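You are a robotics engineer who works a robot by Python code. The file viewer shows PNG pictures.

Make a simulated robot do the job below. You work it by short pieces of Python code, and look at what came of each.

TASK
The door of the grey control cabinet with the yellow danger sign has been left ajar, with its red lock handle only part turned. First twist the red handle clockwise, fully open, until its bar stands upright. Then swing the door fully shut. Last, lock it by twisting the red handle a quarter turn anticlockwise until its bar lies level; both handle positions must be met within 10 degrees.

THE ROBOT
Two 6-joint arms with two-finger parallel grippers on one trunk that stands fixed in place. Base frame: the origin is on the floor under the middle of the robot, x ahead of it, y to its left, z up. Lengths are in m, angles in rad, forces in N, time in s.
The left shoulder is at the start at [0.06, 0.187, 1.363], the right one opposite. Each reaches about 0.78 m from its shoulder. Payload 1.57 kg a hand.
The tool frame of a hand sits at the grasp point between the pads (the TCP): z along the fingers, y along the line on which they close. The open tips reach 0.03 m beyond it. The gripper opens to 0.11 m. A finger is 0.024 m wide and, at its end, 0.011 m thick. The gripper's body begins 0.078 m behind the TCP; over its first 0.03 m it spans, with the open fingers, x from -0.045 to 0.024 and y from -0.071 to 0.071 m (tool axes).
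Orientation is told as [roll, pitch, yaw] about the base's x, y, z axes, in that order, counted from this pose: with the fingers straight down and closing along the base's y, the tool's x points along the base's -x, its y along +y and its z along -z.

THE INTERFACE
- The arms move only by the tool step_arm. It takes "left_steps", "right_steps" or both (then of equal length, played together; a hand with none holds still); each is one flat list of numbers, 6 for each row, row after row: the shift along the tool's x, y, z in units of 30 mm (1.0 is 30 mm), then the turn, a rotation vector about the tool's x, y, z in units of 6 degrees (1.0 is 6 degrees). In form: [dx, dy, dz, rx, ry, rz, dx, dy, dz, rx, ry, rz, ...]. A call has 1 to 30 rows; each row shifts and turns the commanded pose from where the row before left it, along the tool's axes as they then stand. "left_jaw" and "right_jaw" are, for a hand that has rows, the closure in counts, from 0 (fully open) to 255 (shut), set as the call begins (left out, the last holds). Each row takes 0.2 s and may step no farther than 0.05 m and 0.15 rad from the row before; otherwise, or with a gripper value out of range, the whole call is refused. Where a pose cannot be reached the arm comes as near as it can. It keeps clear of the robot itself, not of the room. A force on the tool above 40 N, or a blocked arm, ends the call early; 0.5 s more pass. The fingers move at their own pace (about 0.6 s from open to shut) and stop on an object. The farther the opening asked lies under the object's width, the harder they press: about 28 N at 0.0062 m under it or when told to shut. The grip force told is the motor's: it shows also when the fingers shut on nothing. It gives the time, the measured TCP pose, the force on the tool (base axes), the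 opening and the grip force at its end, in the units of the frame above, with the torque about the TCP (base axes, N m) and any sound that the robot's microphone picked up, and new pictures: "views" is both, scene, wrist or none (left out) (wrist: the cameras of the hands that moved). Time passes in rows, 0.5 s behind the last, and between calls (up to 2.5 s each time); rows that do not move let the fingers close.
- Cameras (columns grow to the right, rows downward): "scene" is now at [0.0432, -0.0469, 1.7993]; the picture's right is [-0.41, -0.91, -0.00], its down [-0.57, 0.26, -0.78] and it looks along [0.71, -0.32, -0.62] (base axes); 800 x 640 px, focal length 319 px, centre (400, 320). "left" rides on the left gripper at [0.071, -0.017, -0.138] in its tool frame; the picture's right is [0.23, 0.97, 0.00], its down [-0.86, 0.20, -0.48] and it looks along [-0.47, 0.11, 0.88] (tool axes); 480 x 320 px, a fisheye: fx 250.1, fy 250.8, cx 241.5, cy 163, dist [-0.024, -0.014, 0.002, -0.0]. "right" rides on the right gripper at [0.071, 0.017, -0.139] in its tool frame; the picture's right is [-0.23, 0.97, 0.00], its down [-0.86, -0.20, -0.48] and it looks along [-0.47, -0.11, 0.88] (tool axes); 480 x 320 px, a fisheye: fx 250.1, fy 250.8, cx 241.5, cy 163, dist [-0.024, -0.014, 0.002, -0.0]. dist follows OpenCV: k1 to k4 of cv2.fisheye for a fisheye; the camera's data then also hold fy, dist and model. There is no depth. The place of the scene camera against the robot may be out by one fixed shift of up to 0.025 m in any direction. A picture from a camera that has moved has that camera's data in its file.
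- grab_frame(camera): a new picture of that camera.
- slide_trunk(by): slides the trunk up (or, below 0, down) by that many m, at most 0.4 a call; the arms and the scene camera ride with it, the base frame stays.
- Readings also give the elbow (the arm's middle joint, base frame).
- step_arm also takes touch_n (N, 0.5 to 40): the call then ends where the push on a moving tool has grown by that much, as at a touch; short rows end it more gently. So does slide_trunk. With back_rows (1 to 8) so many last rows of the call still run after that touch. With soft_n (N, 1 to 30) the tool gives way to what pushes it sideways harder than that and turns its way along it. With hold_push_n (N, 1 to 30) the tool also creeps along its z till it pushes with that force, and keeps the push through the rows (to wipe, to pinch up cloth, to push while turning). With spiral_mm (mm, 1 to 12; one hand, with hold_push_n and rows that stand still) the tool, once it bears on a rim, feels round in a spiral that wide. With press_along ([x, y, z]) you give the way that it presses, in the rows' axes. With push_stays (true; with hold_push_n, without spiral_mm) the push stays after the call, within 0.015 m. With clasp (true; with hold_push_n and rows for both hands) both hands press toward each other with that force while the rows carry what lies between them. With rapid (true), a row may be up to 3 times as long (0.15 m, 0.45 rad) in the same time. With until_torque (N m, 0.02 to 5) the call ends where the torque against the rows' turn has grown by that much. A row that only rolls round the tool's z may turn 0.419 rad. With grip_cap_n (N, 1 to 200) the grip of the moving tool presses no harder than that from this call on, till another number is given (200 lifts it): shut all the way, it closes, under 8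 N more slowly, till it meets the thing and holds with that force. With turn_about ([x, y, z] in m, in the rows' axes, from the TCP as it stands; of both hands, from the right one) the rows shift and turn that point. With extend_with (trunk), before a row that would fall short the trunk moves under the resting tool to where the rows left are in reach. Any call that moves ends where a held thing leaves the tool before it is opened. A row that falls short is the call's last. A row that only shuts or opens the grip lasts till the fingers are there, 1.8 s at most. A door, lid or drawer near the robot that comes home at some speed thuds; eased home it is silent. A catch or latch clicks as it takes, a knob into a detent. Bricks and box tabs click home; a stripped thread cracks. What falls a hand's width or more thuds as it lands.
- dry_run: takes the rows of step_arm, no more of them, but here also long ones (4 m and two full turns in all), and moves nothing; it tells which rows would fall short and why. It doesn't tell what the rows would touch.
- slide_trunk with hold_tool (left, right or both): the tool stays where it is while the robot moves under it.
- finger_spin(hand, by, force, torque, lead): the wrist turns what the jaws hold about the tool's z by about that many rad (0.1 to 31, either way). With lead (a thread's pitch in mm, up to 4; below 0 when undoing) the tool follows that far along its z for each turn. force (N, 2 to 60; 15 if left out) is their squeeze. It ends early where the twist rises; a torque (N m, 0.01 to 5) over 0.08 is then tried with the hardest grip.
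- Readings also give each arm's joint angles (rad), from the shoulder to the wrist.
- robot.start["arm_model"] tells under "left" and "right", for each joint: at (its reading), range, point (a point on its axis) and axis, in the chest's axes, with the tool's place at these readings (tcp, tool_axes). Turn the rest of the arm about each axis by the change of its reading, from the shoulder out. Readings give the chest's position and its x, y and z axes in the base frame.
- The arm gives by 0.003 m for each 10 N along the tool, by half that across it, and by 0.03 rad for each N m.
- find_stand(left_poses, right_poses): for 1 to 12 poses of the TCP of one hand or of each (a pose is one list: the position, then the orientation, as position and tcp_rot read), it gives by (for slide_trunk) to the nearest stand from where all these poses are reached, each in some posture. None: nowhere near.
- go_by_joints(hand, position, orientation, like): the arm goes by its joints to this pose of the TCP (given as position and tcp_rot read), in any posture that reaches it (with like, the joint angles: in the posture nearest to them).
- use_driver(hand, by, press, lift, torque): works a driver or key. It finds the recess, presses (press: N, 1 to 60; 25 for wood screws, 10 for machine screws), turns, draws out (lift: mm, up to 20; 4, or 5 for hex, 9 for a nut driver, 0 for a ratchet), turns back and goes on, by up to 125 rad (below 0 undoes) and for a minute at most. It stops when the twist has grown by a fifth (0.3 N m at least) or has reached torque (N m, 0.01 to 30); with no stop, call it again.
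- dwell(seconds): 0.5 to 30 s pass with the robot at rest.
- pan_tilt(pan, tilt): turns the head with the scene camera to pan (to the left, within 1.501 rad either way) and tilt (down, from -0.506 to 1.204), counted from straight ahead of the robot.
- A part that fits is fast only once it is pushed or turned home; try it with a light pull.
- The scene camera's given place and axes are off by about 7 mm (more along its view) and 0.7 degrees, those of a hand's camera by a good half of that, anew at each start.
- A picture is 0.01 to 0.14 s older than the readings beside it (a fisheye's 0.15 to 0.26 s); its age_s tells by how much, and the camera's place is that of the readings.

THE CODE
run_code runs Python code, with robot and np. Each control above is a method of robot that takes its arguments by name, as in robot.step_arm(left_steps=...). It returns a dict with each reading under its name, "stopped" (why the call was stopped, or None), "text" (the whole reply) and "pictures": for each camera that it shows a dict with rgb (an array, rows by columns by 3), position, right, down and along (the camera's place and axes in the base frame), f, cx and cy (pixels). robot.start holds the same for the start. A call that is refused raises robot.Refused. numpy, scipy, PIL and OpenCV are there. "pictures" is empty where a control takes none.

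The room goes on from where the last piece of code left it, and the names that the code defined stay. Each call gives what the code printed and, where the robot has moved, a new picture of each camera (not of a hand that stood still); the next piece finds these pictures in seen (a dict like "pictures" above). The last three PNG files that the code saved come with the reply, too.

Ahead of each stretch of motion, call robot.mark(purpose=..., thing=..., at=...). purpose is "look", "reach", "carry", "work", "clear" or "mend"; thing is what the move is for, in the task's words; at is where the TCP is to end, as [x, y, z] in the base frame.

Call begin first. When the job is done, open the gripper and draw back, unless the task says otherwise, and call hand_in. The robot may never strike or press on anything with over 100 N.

Request:
begin()

```text
The code runs in /workdir/runs/start0.
clock: 0.0
left_position: [0.3426, 0.0262, 1.2789]
left_tcp_rot: [0.0, 0.0, 0.001]
left_force: [-0.2, 0.1, 0.1]
left_moment: [0.01, 0.01, -0.01]
left_finger_gap: 0.1098
left_grip_force: 0.0
left_joint angles: [-0.517, 0.227, 0.0, 1.927, 0.0, 0.988, 0.517]
left_elbow: [0.1462, 0.1397, 1.6338]
right_position: [0.3273, -0.2431, 1.312]
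right_tcp_rot: [0.001, 0.0, 0.001]
right_force: [0.7, 0.3, 0.0]
right_moment: [0.02, -0.01, -0.01]
right_finger_gap: 0.1099
right_grip_force: 0.1
right_joint angles: [0.202, 0.009, 0.0, 2.073, 0.0, 1.059, -0.202]
right_elbow: [0.0941, -0.1934, 1.6467]
trunk travel left (down, up): [-0.891, 0.099]
chest position: [0.0003, 0.0002, 1.3627]
chest axes: [[1.0, 0.0, -0.0006], [0.0, 1.0, 0.0006], [0.0006, -0.0006, 1.0]]
head pan, tilt: [-0.422, 0.67]
at 0 s; pictures: scene, right, left
```

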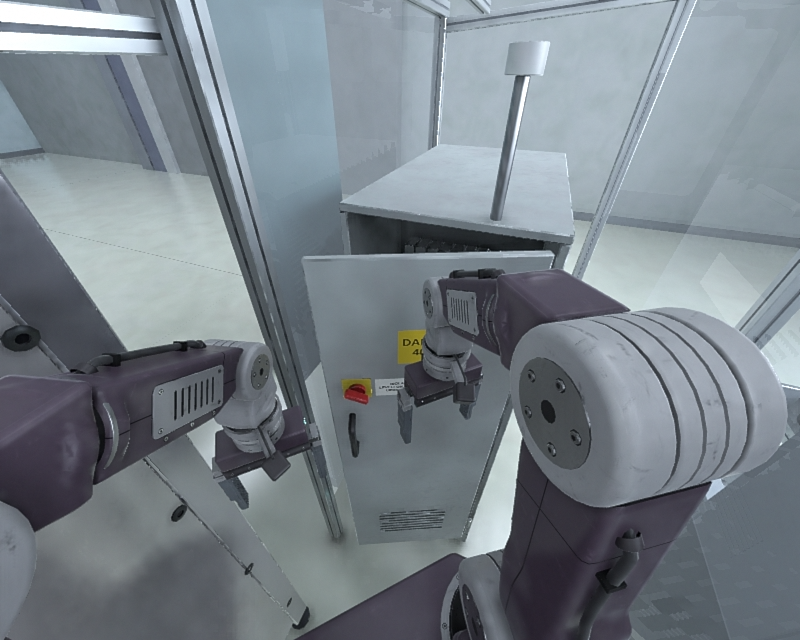

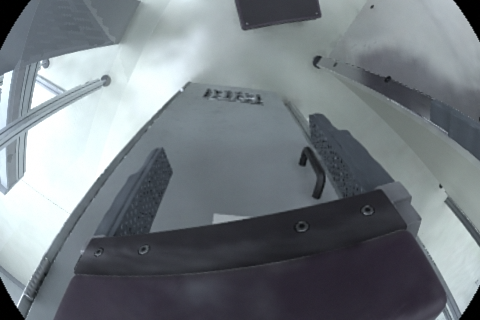

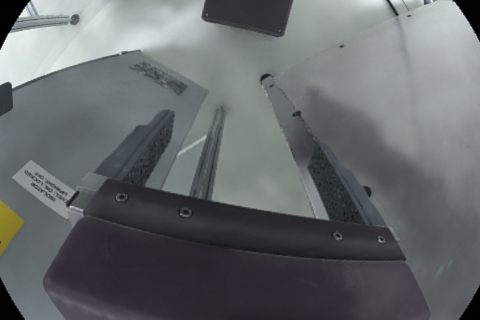

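```python
import numpy as np, cv2
from PIL import Image
s=robot.start
print(s.keys())
for k,v in s['pictures'].items():
    print(k,{a:b for a,b in v.items() if a!='rgb'})
print(s['arm_model'])
def crop(p,box,sc,name):
    im=Image.fromarray(p['rgb']).crop(box); im=im.resize((im.width*sc,im.height*sc),Image.BICUBIC); im.save(name)
crop(s['pictures']['scene'],(320,360,420,470),8,'a.png')
crop(s['pictures']['scene'],(280,180,600,560),3,'b.png')
```

```text
dict_keys(['stopped', 'text', 'clock', 'left_position', 'left_tcp_rot', 'left_force', 'left_moment', 'left_finger_gap', 'left_grip_force', 'left_joint angles', 'left_elbow', 'right_position', 'right_tcp_rot', 'right_force', 'right_moment', 'right_finger_gap', 'right_grip_force', 'right_joint angles', 'right_elbow', 'trunk travel left (down, up)', 'chest position', 'chest axes', 'head pan, tilt', 'pictures', 'arm_model'])
scene {'position': array([ 0.0432, -0.0469,  1.7993]), 'right': array([-4.095e-01, -9.123e-01, -3.000e-04]), 'down': array([-0.5675,  0.255 , -0.7829]), 'along': array([ 0.7143, -0.3205, -0.6222]), 'f': 318.6, 'cx': 400.0, 'cy': 320.0, 'age_s': 0.039}
right {'position': array([ 0.2548, -0.2265,  1.4465]), 'right': array([2.276e-01, 9.738e-01, 5.000e-04]), 'down': array([ 0.8556, -0.2002,  0.4775]), 'along': array([ 0.4651, -0.1082, -0.8787]), 'f': 250.1, 'cx': 241.5, 'cy': 163.0, 'fy': 250.8, 'dist': array([-0.024, -0.014,  0.002, -0.   ]), 'model': 'fisheye', 'age_s': 0.214}
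left {'position': array([0.2715, 0.0099, 1.4182]), 'right': array([-0.2264,  0.9741,  0.0013]), 'down': array([0.8557, 0.1982, 0.4781]), 'along': array([ 0.4654,  0.1093, -0.8783]), 'f': 250.1, 'cx': 241.5, 'cy': 163.0, 'fy': 250.8, 'dist': array([-0.024, -0.014,  0.002, -0.   ]), 'model': 'fisheye', 'age_s': 0.176}
{'left': {'at': [-0.51697, 0.22742, 0.0, 1.92649, 0.0, 0.98768, 0.51697], 'range': [[-2.25147, 2.25147], [-0.31416, 2.70526], [0.0, 0.0], [0.03491, 2.56563], [-2.86234, 2.86234], [-0.95993, 2.00713], [-3.00197, 3.00197]], 'point': [[0.0593, 0.1881, -0.0997], [0.0592, 0.1881, 0.0003], [0.076, 0.1786, 0.0838], [0.1434, 0.1404, 0.2711], [0.2177, 0.0981, 0.2548], [0.3418, 0.0275, 0.1608], [0.3418, 0.0275, 0.0908]], 'axis': [[-0.0006, 0.0006, 1.0], [0.4943, 0.8693, -0.0002], [0.0, 0.0, 0.0], [0.4943, 0.8693, -0.0002], [-0.7259, 0.4129, 0.55], [0.4943, 0.8693, -0.0002], [-0.0005, 0.0005, 1.0]], 'slides': [False, False, False, False, False, False, False], 'tcp': [0.3419, 0.0274, -0.0822], 'tool_axes': [[-1.0, 0.0, -0.0005], [0.0, 1.0, -0.0005], [0.0005, -0.0005, -1.0]]}, 'right': {'at': [0.20211, 0.00908, 0.0, 2.07293, 0.0, 1.05959, -0.20228], 'range': [[-2.25147, 2.25147], [-0.31416, 2.70526], [0.0, 0.0], [0.03491, 2.56563], [-2.86234, 2.86234], [-0.95993, 2.00713], [-3.00197, 3.00197]], 'point': [[0.0593, -0.1867, -0.0995], [0.0592, -0.1866, 0.0005], [0.06, -0.1867, 0.0862], [0.0943, -0.1937, 0.2859], [0.179, -0.211, 0.2757], [0.3251, -0.241, 0.1922], [0.3251, -0.2411, 0.1222]], 'axis': [[0.0006, -0.0006, -1.0], [0.2008, 0.9796, -0.0004], [0.0, 0.0, 0.0], [0.2008, 0.9796, -0.0004], [0.8547, -0.1754, -0.4886], [0.2008, 0.9796, -0.0005], [0.0006, -0.0006, -1.0]], 'slides': [False, False, False, False, False, False, False], 'tcp': [0.3253, -0.2412, -0.0508], 'tool_axes':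 [[-1.0, -0.0001, -0.0006], [-0.0001, 1.0, -0.0006], [0.0006, -0.0006, -1.0]]}}
at 0 s; pictures: a.png, b.png
```

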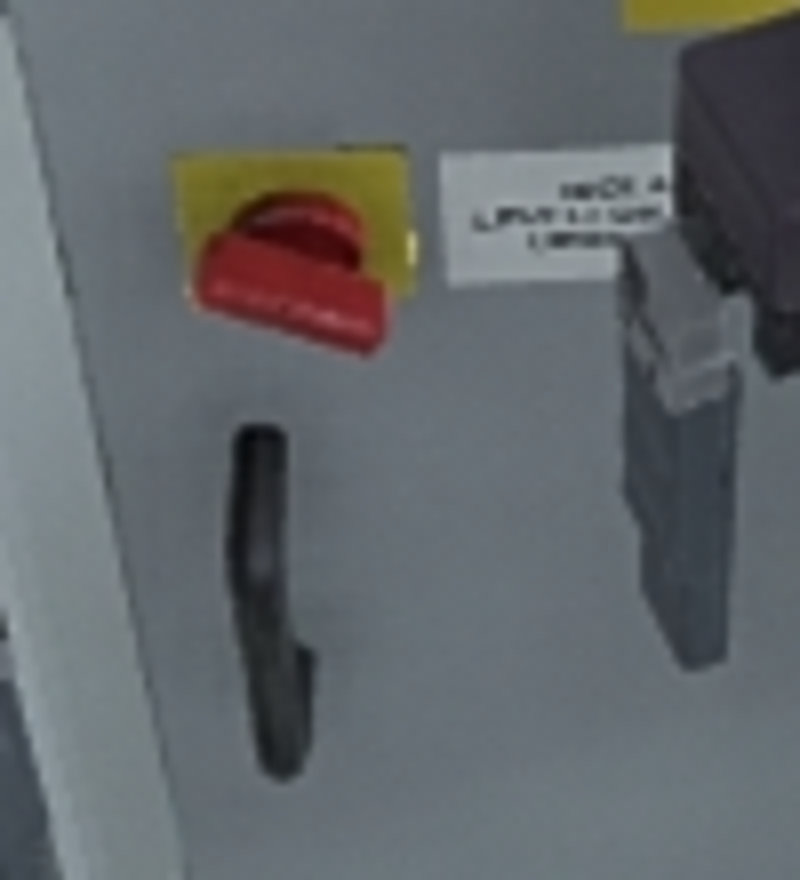

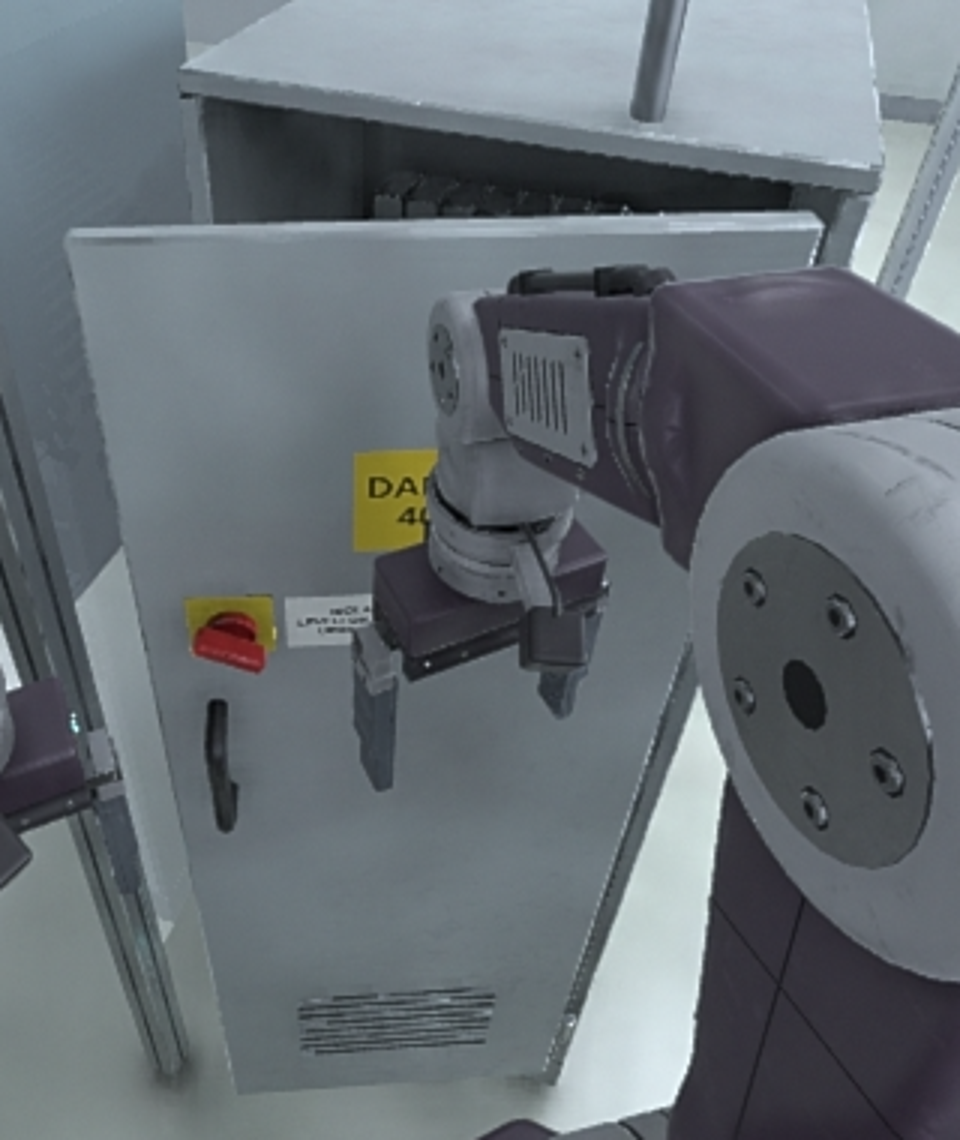

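```python
P0=s['pictures']
crop(P0['left'],(0,30,240,270),5,'a.png')
crop(P0['right'],(150,60,390,240),5,'b.png')
crop(P0['scene'],(330,480,490,560),7,'c.png')
```

```text
at 0 s; pictures: a.png, b.png, c.png
```

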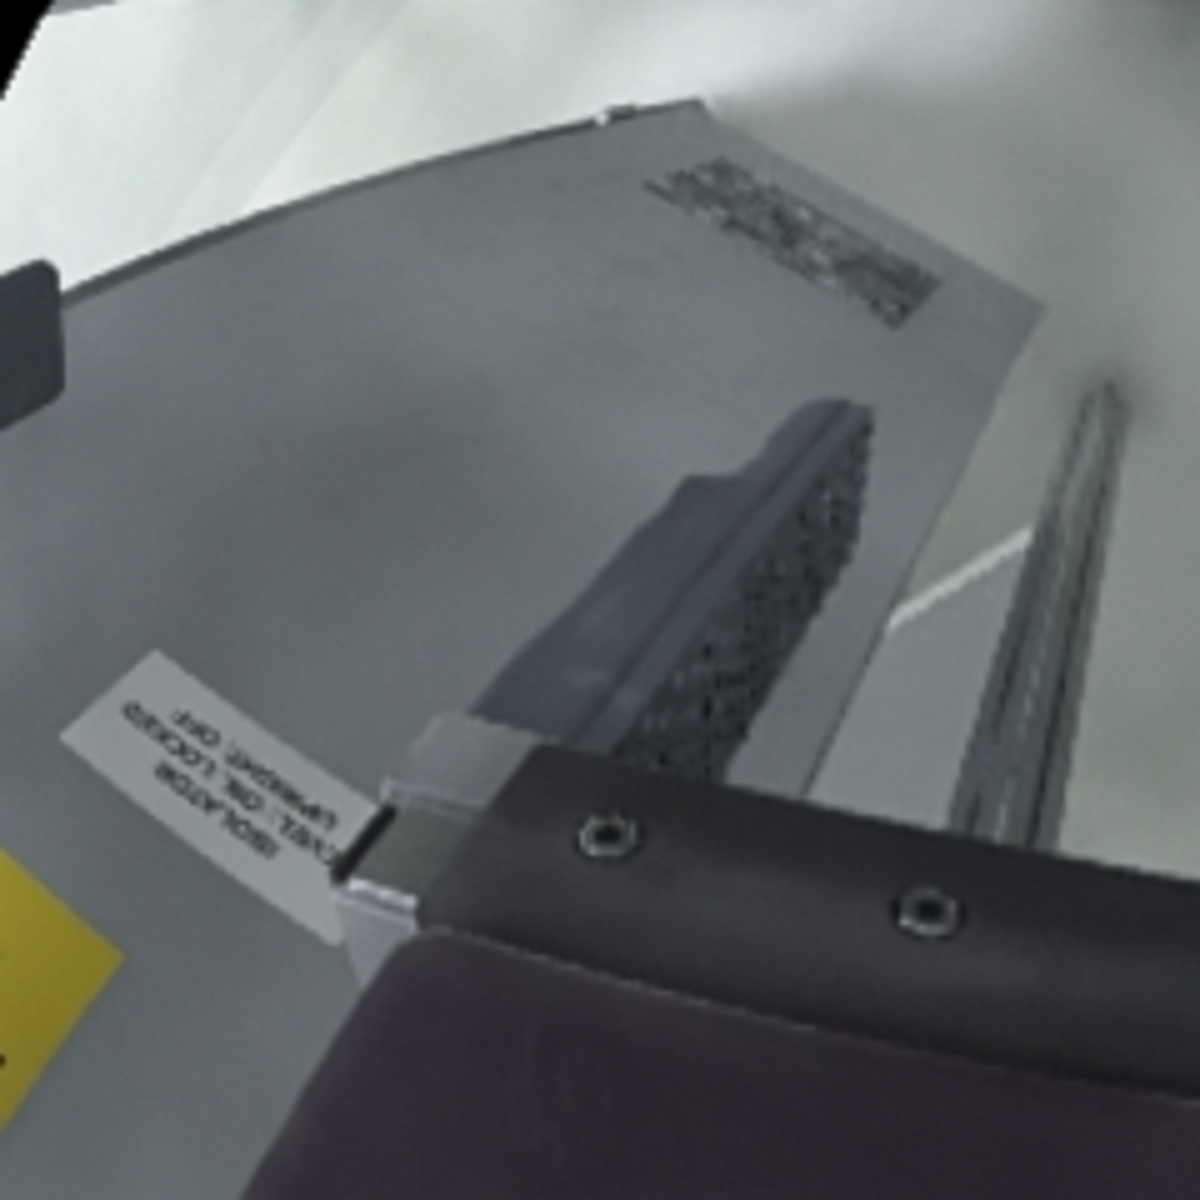

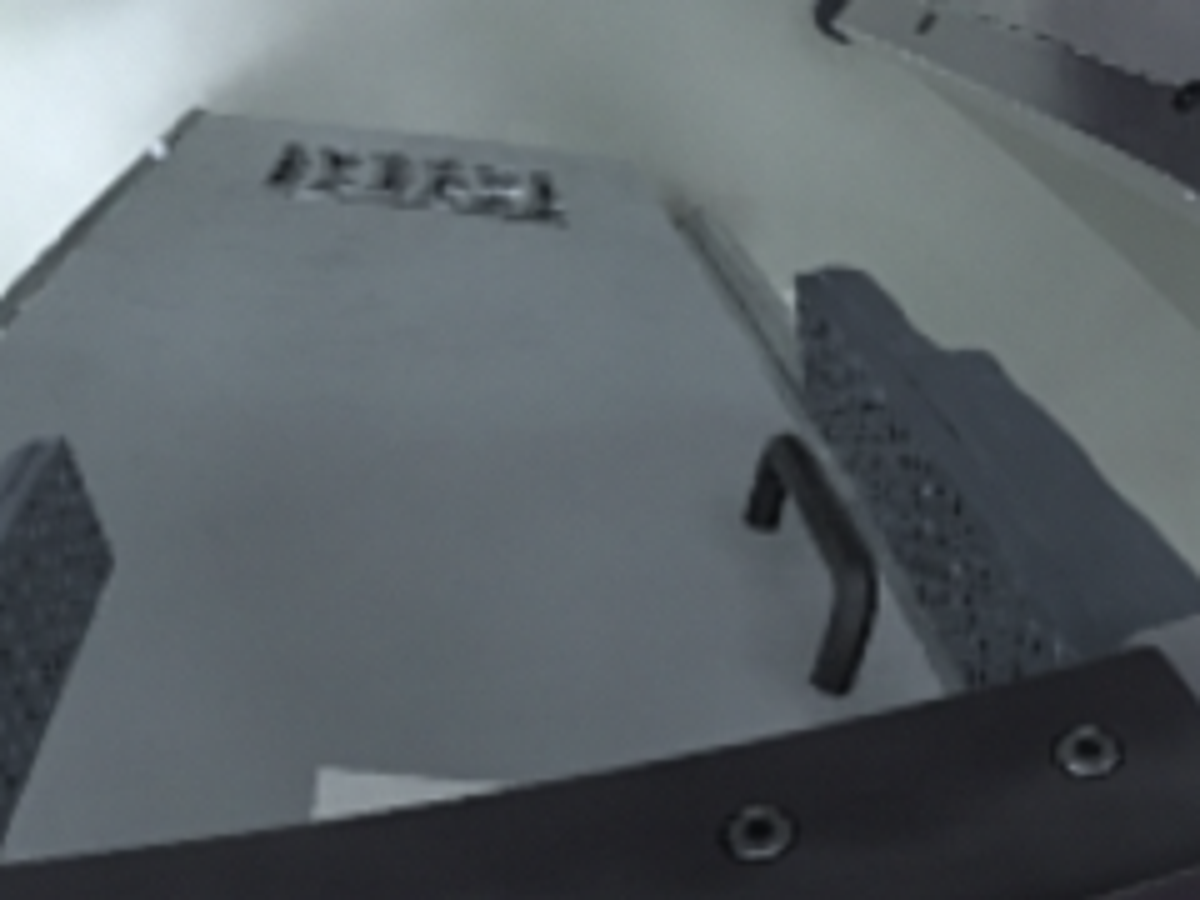

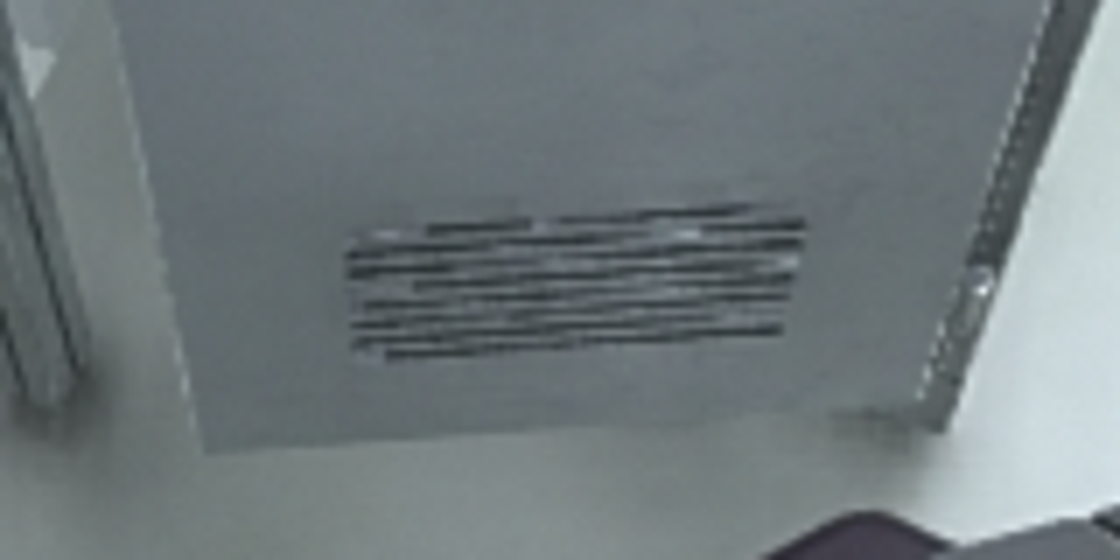

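```python
def ray(p,u,v):
    if p.get('model')=='fisheye':
        K=np.array([[p['f'],0,p['cx']],[0,p['fy'],p['cy']],[0,0,1.]])
        x,y=cv2.fisheye.undistortPoints(np.array([[[u,v]]],float),K,np.array(p['dist'],float))[0,0]
    else:
        x=(u-p['cx'])/p['f'];y=(v-p['cy'])/p['f']
    d=np.array(p['right'])*x+np.array(p['down'])*y+np.array(p['along'])
    return np.array(p['position']),d/np.linalg.norm(d)
def proj(p,X):
    X=np.array(X,float)-p['position']
    c=np.array([X@p['right'],X@p['down'],X@p['along']])
    if p.get('model')=='fisheye':
        r=np.hypot(c[0],c[1]);th=np.arctan2(r,c[2]);k=p['dist']
        td=th*(1+k[0]*th**2+k[1]*th**4+k[2]*th**6+k[3]*th**8)
        return np.array([p['cx']+p['f']*td*c[0]/r,p['cy']+p['fy']*td*c[1]/r])
    return np.array([p['cx']+p['f']*c[0]/c[2],p['cy']+p['f']*c[1]/c[2]])
def tri(*rs):
    A=np.zeros((3,3));b=np.zeros(3)
    for o,d in rs:
        M=np.eye(3)-np.outer(d,d);A+=M;b+=M@o
    X=np.linalg.solve(A,b)
    return X,[round(float(np.linalg.norm(np.cross(X-o,d))),4) for o,d in rs]
def onplane(r,n,c):
    o,d=r;n=np.array(n,float);return o+d*((c-n@o)/(n@d))
S,L,R=P0['scene'],P0['left'],P0['right']
np.set_printoptions(precision=4,suppress=True)
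Lp=lambda x,y:ray(L,x/5-.5,30+y/5-.5)
Rp=lambda x,y:ray(R,150+x/5-.5,60+y/5-.5)
Sa=lambda x,y:ray(S,320+x/8-.5,360+y/8-.5)
Sb=lambda x,y:ray(S,280+x/3-.5,180+y/3-.5)
Sc=lambda x,y:ray(S,330+x/7-.5,480+y/7-.5)
print('label BR',tri(Lp(157,648),Rp(318,767)))
print('label TL',tri(Lp(335,945),Sa(440,153)))
print('danger BL',tri(Lp(123,958),Sa(625,30)))
print('door BL',tri(Lp(1045,306),Sc(205,453)))
print('door BL',tri(Lp(1045,306),Sc(205,453),Rp(640,162)))
print('door BR',tri(Lp(700,108),Sc(918,408),Rp(203,112)))
print('pull top',tri(Rp(830,685),Sa(260,438)))
print('pull bot',tri(Rp(762,522),Sa(295,660)))
print('vent TL',tri(Lp(897,328),Sc(345,237),Rp(567,222)))
print('vent TR',tri(Lp(645,185),Sc(808,203),Rp(265,183)))
```

```text
label BR (array([ 0.509 , -0.3352,  1.1215]), [0.0002, 0.0002])
label TL (array([ 0.5573, -0.2084,  1.1841]), [0.0015, 0.0015])
danger BL (array([ 0.537 , -0.2622,  1.2374]), [0.0001, 0.0001])
door BL (array([ 0.5596, -0.0853,  0.1706]), [0.0084, 0.0084])
door BL (array([ 0.5896, -0.0925,  0.0629]), [0.0082, 0.0117, 0.0035])
door BR (array([ 0.4337, -0.5671, -0.0224]), [0.0049, 0.0162, 0.0142])
pull top (array([ 0.5883, -0.1433,  1.0331]), [0.0005, 0.0005])
pull bot (array([ 0.5874, -0.1433,  0.8913]), [0.0005, 0.0005])
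vent TL (array([ 0.5587, -0.194 ,  0.3737]), [0.006, 0.0106, 0.0059])
vent TR (array([ 0.4564, -0.438 ,  0.4048]), [0.0052, 0.0077, 0.0063])
at 0 s; pictures: none, as the robot has not moved
```

```python
pts=np.array([[0.509,-0.3352],[0.5573,-0.2084],[0.537,-0.2622],[0.5883,-0.1433],[0.5874,-0.1433]])
c=pts.mean(0);u=np.linalg.svd(pts-c)[2][0];u*=np.sign(u[1]);n=np.array([u[1],-u[0],0]);print(n,np.degrees(np.arctan2(n[1],n[0])),(pts-c)@n[:2])
d0=n[:2]@c;print(d0)
for nm,r in dict(TL=Sb(66,240),TR=Sb(820,226),BL=Sc(205,453),BR=Sc(918,408),yTL=Sa(170,155),yTR=Sa(406,148),yBR=Sa(418,295),yBL=Sa(188,302),lTL=Sa(440,153),lBL=Sa(449,287)).items():
    print(nm,onplane(r,n,d0))
for nm,r in dict(TL=Sb(66,240),TR=Sb(820,226),TLb=Sb(70,229),TRb=Sb(812,212)).items():
    print(nm,onplane(r,[0,0,1],1.485))
for z in (1.5,1.52,1.54):
  print(z,[onplane(r,[0,0,1],z)[:2] for r in (Sb(182,68),Sb(880,170),ray(S,439,145),ray(S,566,153))])
crop(S,(290,190,400,290),10,'a.png');crop(S,(510,210,600,300),10,'b.png')
```

```text
[ 0.9243 -0.3816  0.    ] -22.433968166711004 [ 0.0013 -0.0025 -0.0007  0.0014  0.0005]
0.597113023948187
TL [ 0.6054 -0.0984  1.5187]
TR [ 0.4251 -0.535   1.5209]
BL [ 0.6119 -0.0825 -0.0143]
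BR [ 0.4241 -0.5374  0.0245]
yTL [ 0.5923 -0.13    1.1851]
yTR [ 0.5641 -0.1984  1.1858]
yBR [ 0.5642 -0.1982  1.1128]
yBL [ 0.5933 -0.1277  1.1121]
lTL [ 0.56   -0.2082  1.1831]
lBL [ 0.5602 -0.2079  1.1166]
TL [ 0.673  -0.1046  1.485 ]
TR [ 0.4743 -0.5979  1.485 ]
TLb [ 0.6885 -0.1103  1.485 ]
TRb [ 0.4934 -0.6092  1.485 ]
1.5 [array([ 0.9441, -0.266 ]), array([ 0.5043, -0.6813]), array([ 1.5628, -0.938 ]), array([ 1.1705, -1.3593])]
1.52 [array([ 0.8839, -0.2514]), array([ 0.4735, -0.6389]), array([ 1.4613, -0.8784]), array([ 1.0951, -1.2716])]
1.54 [array([ 0.8237, -0.2367]), array([ 0.4427, -0.5965]), array([ 1.3597, -0.8189]), array([ 1.0198, -1.1839])]
at 0 s; pictures: a.png, b.png
```

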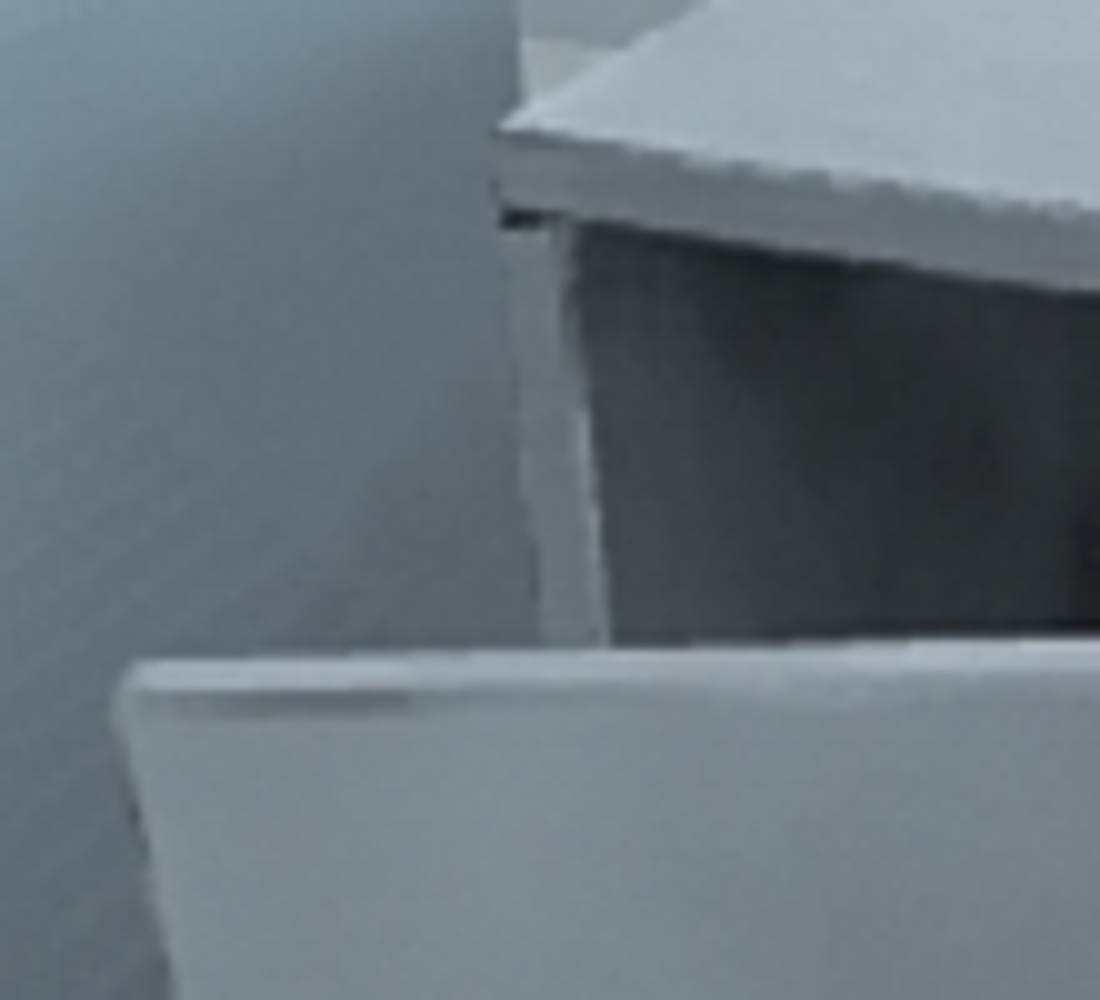

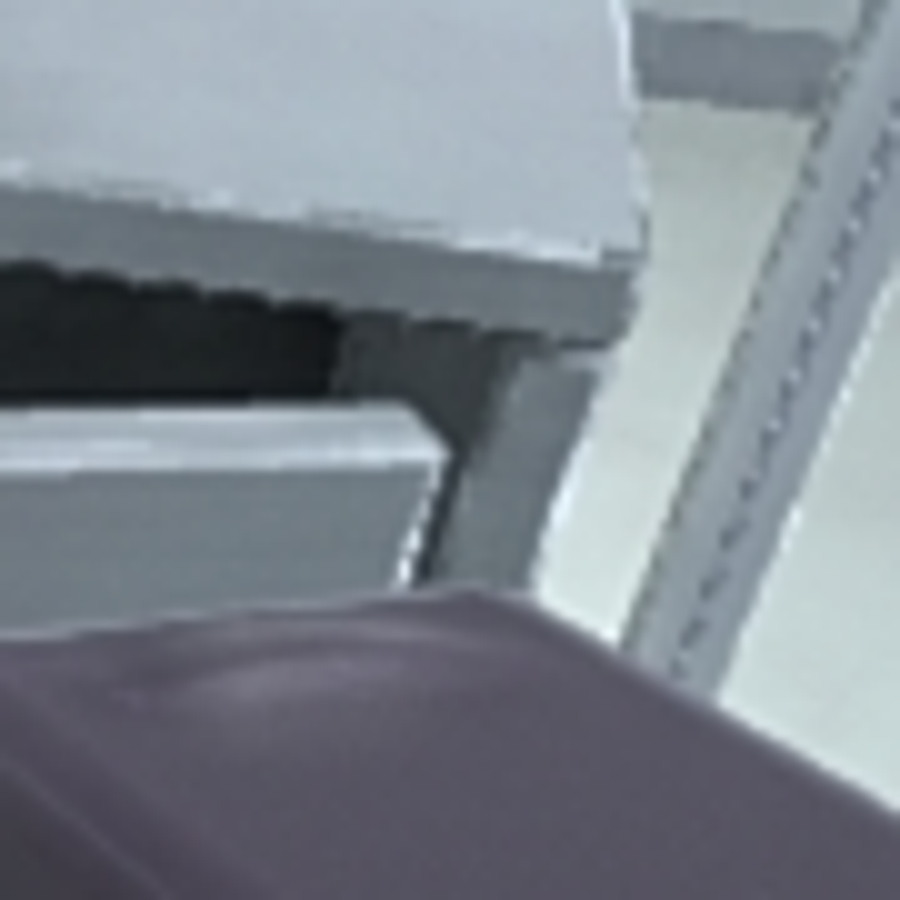

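```python
from scipy.spatial.transform import Rotation as Ro, Slerp
from scipy.optimize import least_squares
print('post',tri(Sc(52,415),Lp(1107,385),Rp(680,200)),onplane(Sc(52,415),[0,0,1],0))
print('leaning foot',onplane(ray(S,300,622),[0,0,1],0))
for h in (0.03,0.04,0.05,0.06):
    a=onplane(Sa(197,290),n,d0-h);b=onplane(Sa(380,338),n,d0-h)
    print(h,a,b,(a+b)/2,np.linalg.norm(a-b),np.degrees(np.arcsin((a-b)[2]/np.linalg.norm(a-b))))
R0=np.diag([-1.,1,-1])
def rpy2R(r):return Ro.from_euler('xyz',r).as_matrix()@R0
def R2rpy(M):return Ro.from_matrix(M@R0.T).as_euler('xyz')
def toolR(yaw,ang):
    # z into the door; ang = clockwise turn of the bar from level; tool x toward bar's right/lower end
    z=np.array([np.cos(yaw),np.sin(yaw),0]);rt=np.array([np.sin(yaw),-np.cos(yaw),0])
    x=rt*np.cos(ang)+np.array([0,0,-1.])*np.sin(ang)
    return np.c_[x,np.cross(z,x),z]
AM=s['arm_model']
def fk(hand,q,chest):
    m=AM[hand];T=np.eye(4);P=[]
    for i in range(7):
        p=np.array(m['point'][i]);a=np.array(m['axis'][i])
        P.append(T[:3,:3]@p+T[:3,3]+chest)
        if np.linalg.norm(a)<.5: continue
        M=Ro.from_rotvec(a/np.linalg.norm(a)*(q[i]-m['at'][i])).as_matrix()
        U=np.eye(4);U[:3,:3]=M;U[:3,3]=p-M@p;T=T@U
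    return T[:3,:3]@np.array(m['tcp'])+T[:3,3]+chest,T[:3,:3]@np.array(m['tool_axes']).T,np.array(P)
idx=[0,1,3,4,5,6]
def ik(hand,p,M,chest,q0,bound=True):
    rg=np.array(AM[hand]['range'])[idx]
    def f(x):
        q=np.zeros(7);q[idx]=x;a,B,_=fk(hand,q,chest)
        return np.r_[a-p,0.3*Ro.from_matrix(B@M.T).as_rotvec()]
    x0=np.clip(np.array(q0,float)[idx],rg[:,0]+1e-3,rg[:,1]-1e-3)
    r=least_squares(f,x0,bounds=(rg[:,0],rg[:,1]))
    q=np.zeros(7);q[idx]=r.x;return q,np.linalg.norm(r.fun)
hub=np.array([0.5785,-0.1636,1.149]);hinge=np.array([0.428,-0.545,1.149]);yaw0=np.radians(-22.4)
def doorpose(dth,ang,off=0.04):
    Z=Ro.from_rotvec([0,0,-dth]).as_matrix()
    M=toolR(yaw0-dth,ang);return hinge+Z@(hub-hinge)-off*M[:,2],M
keys=[doorpose(0,np.radians(22),0.12),doorpose(0,np.radians(22)),doorpose(0,np.pi/2),doorpose(np.radians(24.5),np.pi/2),doorpose(np.radians(24.5),0)]
for hand in('left','right'):
  for dz in (0,-0.1,-0.2,-0.3):
    for seed in ([0,1,0,1.5,0,-.7,0],[0,1,0,1.5,2.3,1,-2],[0,1,0,1.5,-2.3,1,2]):
        q=seed;out=[]
        for p,M in keys:
            q,e=ik(hand,p,M,np.array([0,0,1.3627+dz]),q);out.append((q,e))
        if max(e for _,e in out)<0.01:
            print(hand,dz)
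            for q,e in out:print('   ',q.round(2),round(e,4))
```

```text
post (array([ 0.7434, -0.0094, -0.2303]), [0.0257, 0.0133, 0.0211]) [0.6726 0.0077 0.    ]
leaning foot [0.4453 0.2269 0.    ]
0.03 [ 0.5614 -0.1264  1.1561] [ 0.5403 -0.1775  1.1298] [ 0.5508 -0.1519  1.143 ] 0.06124633043688295 25.408725057374518
0.04 [ 0.5512 -0.1248  1.1687] [ 0.5305 -0.1749  1.143 ] [ 0.5408 -0.1499  1.1559] 0.060043734820332574 25.40872505737426
0.05 [ 0.541  -0.1233  1.1814] [ 0.5207 -0.1724  1.1561] [ 0.5309 -0.1478  1.1688] 0.05884113920378239 25.408725057374383
0.06 [ 0.5308 -0.1217  1.194 ] [ 0.511  -0.1698  1.1693] [ 0.5209 -0.1458  1.1816] 0.05763854358723211 25.4087250573743
left -0.3
    [-0.85  0.24  0.    2.23  0.57 -0.96  0.85] 0.0069
    [-0.76  0.45  0.    1.91  0.49 -0.86  0.85] 0.0
    [-0.76  0.45  0.    1.91  0.49 -0.86 -0.34] 0.0
    [-0.47  1.16  0.    0.52 -1.25 -0.36  1.23] 0.0
    [-0.47  1.16  0.    0.52 -1.25 -0.36  2.8 ] 0.0
right -0.2
    [-0.72  0.53  0.    2.46 -2.03  1.5   1.82] 0.0
    [-0.47  0.59  0.    2.27 -2.26  1.39  1.74] 0.0
    [-0.47  0.59  0.    2.27 -2.26  1.39  2.93] 0.0
    [-0.28  1.07  0.    1.13 -1.87  1.19  2.26] 0.0
    [-0.28  1.07  0.    1.14 -1.87  1.19  0.69] 0.0
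right -0.3
    [-0.72  0.16  0.    2.4  -1.96  1.32  1.42] 0.0
    [-0.47  0.28  0.    2.21 -2.17  1.16  1.43] 0.0
    [-0.47  0.28  0.    2.21 -2.17  1.16  2.62] 0.0
    [-0.28  0.9   0.    1.07 -1.77  1.13  2.01] 0.0
    [-0.28  0.9   0.    1.07 -1.77  1.13  0.44] 0.0
at 0 s; pictures: none, as the robot has not moved
```

```python
for flip in (0,np.pi):
 keys=[doorpose(0,np.radians(25)+flip,0.11),doorpose(0,np.radians(25)+flip),doorpose(0,np.pi/2+flip),doorpose(np.radians(24.5),np.pi/2+flip),doorpose(np.radians(24.5),0+flip)]
 for hand in('left','right'):
  print(flip,hand,robot.find_stand(**{hand+'_poses':[list(p)+list(R2rpy(M)) for p,M in keys]})['text'])
  for dz in (0,-0.1,-0.2):
    for seed in ([0,1,0,1.5,0,-.7,0],[0,1,0,1.5,2.3,1,-2],[0,1,0,1.5,-2.3,1,2],[0,1,0,1.5,-2.3,1,-1],[0,1,0,1.5,2.3,1,1]):
        q=seed;out=[]
        for p,M in keys:
            q,e=ik(hand,p,M,np.array([0,0,1.3627+dz]),q);out.append((q,e))
        if max(e for _,e in out)<0.01:
            print(hand,dz)
            for q,e in out:print('   ',q.round(2),round(e,4))
```

```text
solution.py:74: UserWarning: Gimbal lock detected. Setting third angle to zero since it is not possible to uniquely determine all angles.
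0 left by: None
0 right by: None
right -0.2
    [-0.68  0.54  0.    2.44 -2.06  1.49  1.86] 0.0
    [-0.47  0.59  0.    2.27 -2.26  1.39  1.79] 0.0
    [-0.47  0.59  0.    2.27 -2.26  1.39  2.93] 0.0
    [-0.28  1.07  0.    1.13 -1.87  1.19  2.26] 0.0
    [-0.28  1.07  0.    1.14 -1.87  1.19  0.69] 0.0
right -0.2
    [-0.68  0.54  0.    2.44 -2.06  1.49  1.86] 0.0
    [-0.47  0.59  0.    2.27 -2.26  1.39  1.79] 0.0
    [-0.47  0.59  0.    2.27 -2.26  1.39  2.93] 0.0
    [-0.28  1.07  0.    1.13 -1.87  1.19  2.26] 0.0
    [-0.28  1.07  0.    1.14 -1.87  1.19  0.69] 0.0
3.141592653589793 left by: None
left -0.2
    [-0.84  0.6   0.    2.26 -2.67  1.32  1.01] 0.0
    [-0.76  0.71  0.    1.96 -2.73  1.13  0.95] 0.0
    [-0.76  0.71  0.    1.96 -2.73  1.13 -0.18] 0.0
    [-0.47  1.58  0.    0.03 -1.45 -0.36 -1.7 ] 0.0085
    [-0.47  1.28  0.    0.67 -0.76 -0.51 -0.87] 0.0
left -0.2
    [-0.84  0.6   0.    2.26 -2.67  1.32  1.01] 0.0
    [-0.76  0.71  0.    1.96 -2.73  1.13  0.95] 0.0
    [-0.76  0.71  0.    1.96 -2.73  1.13 -0.18] 0.0
    [-0.47  1.58  0.    0.03 -1.45 -0.36 -1.7 ] 0.0085
    [-0.47  1.28  0.    0.67 -0.76 -0.51 -0.87] 0.0
3.141592653589793 right by: None
right 0
    [-0.69  1.33  0.    2.09 -2.05  1.7  -0.89] 0.0
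    [-0.47  1.32  0.    1.94 -2.28  1.65 -1.05] 0.0
    [-0.47  1.32  0.    1.94 -2.28  1.65  0.09] 0.0
    [-0.28  1.71  0.    0.58 -1.9   1.22 -0.79] 0.0
    [-0.28  1.71  0.    0.58 -1.9   1.22 -2.36] 0.0
right -0.1
    [-0.68  0.95  0.    2.33 -2.06  1.64 -1.01] 0.0
    [-0.47  0.96  0.    2.17 -2.28  1.56 -1.14] 0.0
    [-0.47  0.96  0.    2.17 -2.28  1.56 -0.01] 0.0
    [-0.28  1.33  0.    1.01 -1.92  1.23 -0.74] 0.0
    [-0.28  1.33  0.    1.01 -1.92  1.23 -2.31] 0.0
right -0.2
    [-0.68  0.54  0.    2.44 -2.06  1.49 -1.28] 0.0
    [-0.47  0.59  0.    2.27 -2.26  1.39 -1.35] 0.0
    [-0.47  0.59  0.    2.27 -2.26  1.39 -0.21] 0.0
    [-0.28  1.07  0.    1.13 -1.87  1.19 -0.88] 0.0
    [-0.28  1.07  0.    1.13 -1.87  1.19 -2.45] 0.0
at 0 s; pictures: scene
```

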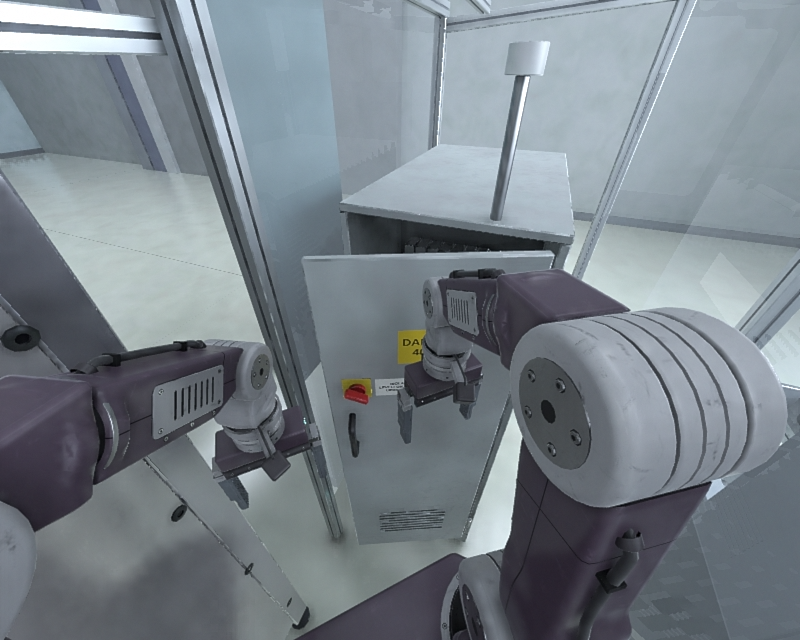

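```python
import warnings;warnings.filterwarnings('ignore')
def rows_from(poses,p0,M0):
    out=[]
    for p,M in poses:
        out+=list(M0.T@(p-p0)/0.03)+list(Ro.from_matrix(M0.T@M).as_rotvec()/np.radians(6));p0,M0=p,M
    return [float(x) for x in out]
def lin(a,b,N,ease=False):
    sl=Slerp([0,1],Ro.from_matrix([a[1],b[1]]));o=[]
    for i in range(1,N+1):
        t=i/N
        if ease:t=t*t*(3-2*t)
        o.append((a[0]+(b[0]-a[0])*t,sl(t).as_matrix()))
    return o
st={h:(np.array(s[h+'_position']),rpy2R(s[h+'_tcp_rot'])) for h in('left','right')}
for flip in (0,np.pi):
 keys=[doorpose(0,np.radians(25)+flip,0.11),doorpose(0,np.radians(25)+flip),doorpose(0,np.pi/2+flip),doorpose(np.radians(24.5),np.pi/2+flip),doorpose(np.radians(24.5),0+flip)]
 for hand in('left','right'):
  print(flip,hand,[robot.find_stand(**{hand+'_poses':[list(p)+list(R2rpy(M))]})['text'] for p,M in keys])
  try: print(robot.dry_run(**{hand+'_steps':rows_from(keys,*st[hand])})['text'])
  except Exception as e: print(e)
```

```text
0 left ['by: 0.0', 'by: 0.0', 'by: -0.2', 'by: None', 'by: None']
left hand would fall short: row 1, 2, 3, 4, 5 (row 1: the arm can't take that pose from this posture; short by 0.156 m and 1.117 rad; the last pose is in reach with the trunk moved by -0.1 m; with extend_with the robot looks for a place from which the rows are in reach)
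0 right ['by: -0.4', 'by: -0.3', 'by: -0.3', 'by: -0.2', 'by: -0.2']
right hand would fall short: row 1, 2, 3, 4, 5 (row 1: the arm would meet the other arm; short by 0.079 m and 0.524 rad; another posture of the arm reaches the last pose; with extend_with the robot looks for a place from which the rows are in reach)
3.141592653589793 left ['by: 0.0', 'by: 0.0', 'by: 0.0', 'by: None', 'by: None']
left hand would fall short: row 4, 5 (row 4: joint 4 at its end (1 is at the shoulder); short by 0.152 m and 0.367 rad; the last pose is in reach with the trunk moved by -0.1 m; with extend_with the robot looks for a place from which the rows are in reach)
3.141592653589793 right ['by: -0.4', 'by: -0.3', 'by: -0.3', 'by: -0.2', 'by: -0.2']
right hand would fall short: row 1, 2, 3, 4, 5 (row 1: joint 3 at its end (1 is at the shoulder); short by 0.164 m and 1.71 rad; another posture of the arm reaches the last pose; with extend_with the robot looks for a place from which the rows are in reach)
at 0 s; pictures: scene
```

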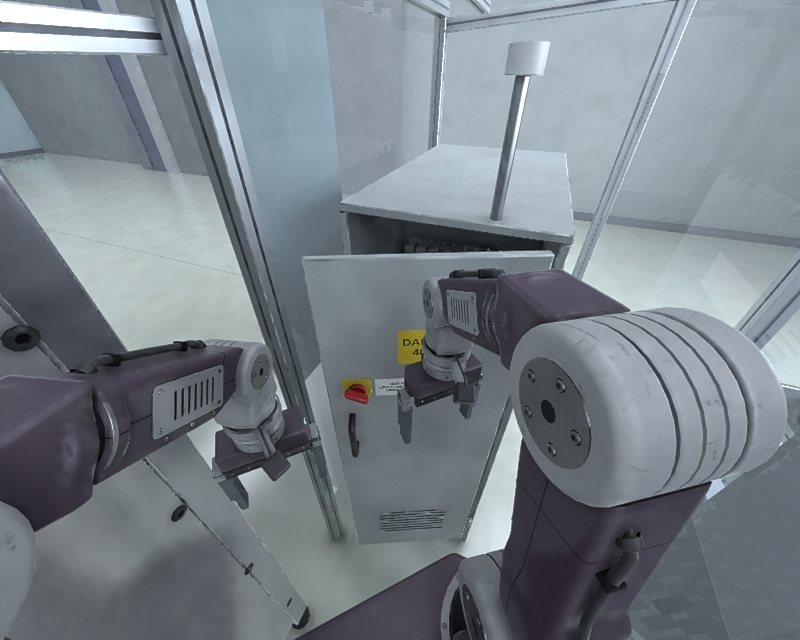

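```python
for uv in ((268,78),(285,68),(340,43),(400,15),(435,0)):print('L',uv,onplane(ray(L,*uv),[0,0,1],0),onplane(ray(L,*uv),[0,0,1],0.1))
for uv in ((316,62),(330,45),(350,22),(368,0)):print('R',uv,onplane(ray(R,*uv),[0,0,1],0))
for uv in ((0,295),(0,172),(125,345),(190,435),(150,462),(290,618),(308,606)):
    o,d=ray(S,*uv);print('S',uv,np.degrees(np.arctan2(d[1],d[0])))
crop(L,(0,0,480,320),3,'a.png');crop(R,(0,0,480,320),3,'b.png');crop(S,(0,140,400,640),3,'c.png')
```

```text
L (268, 78) [0.456  0.2089 0.    ] [0.443  0.1949 0.1   ]
L (285, 68) [0.3737 0.2879 0.    ] [0.3665 0.2683 0.1   ]
L (340, 43) [0.1261 0.5634 0.    ] [0.1363 0.5243 0.1   ]
L (400, 15) [-0.237   0.9216  0.    ] [-0.2012  0.8574  0.1   ]
L (435, 0) [-0.5365  1.2075  0.    ] [-0.4796  1.1231  0.1   ]
R (316, 62) [0.4671 0.1719 0.    ]
R (330, 45) [0.3758 0.2774 0.    ]
R (350, 22) [0.2445 0.4362 0.    ]
R (368, 0) [0.1034 0.5969 0.    ]
S (0, 295) 32.30475493293076
S (0, 172) 25.33587225112981
S (125, 345) 25.450111227694688
S (190, 435) 25.56756464897909
S (150, 462) 33.03772611062995
S (290, 618) 35.64707140857797
S (308, 606) 28.005850007806853
at 0 s; pictures: a.png, b.png, c.png
```

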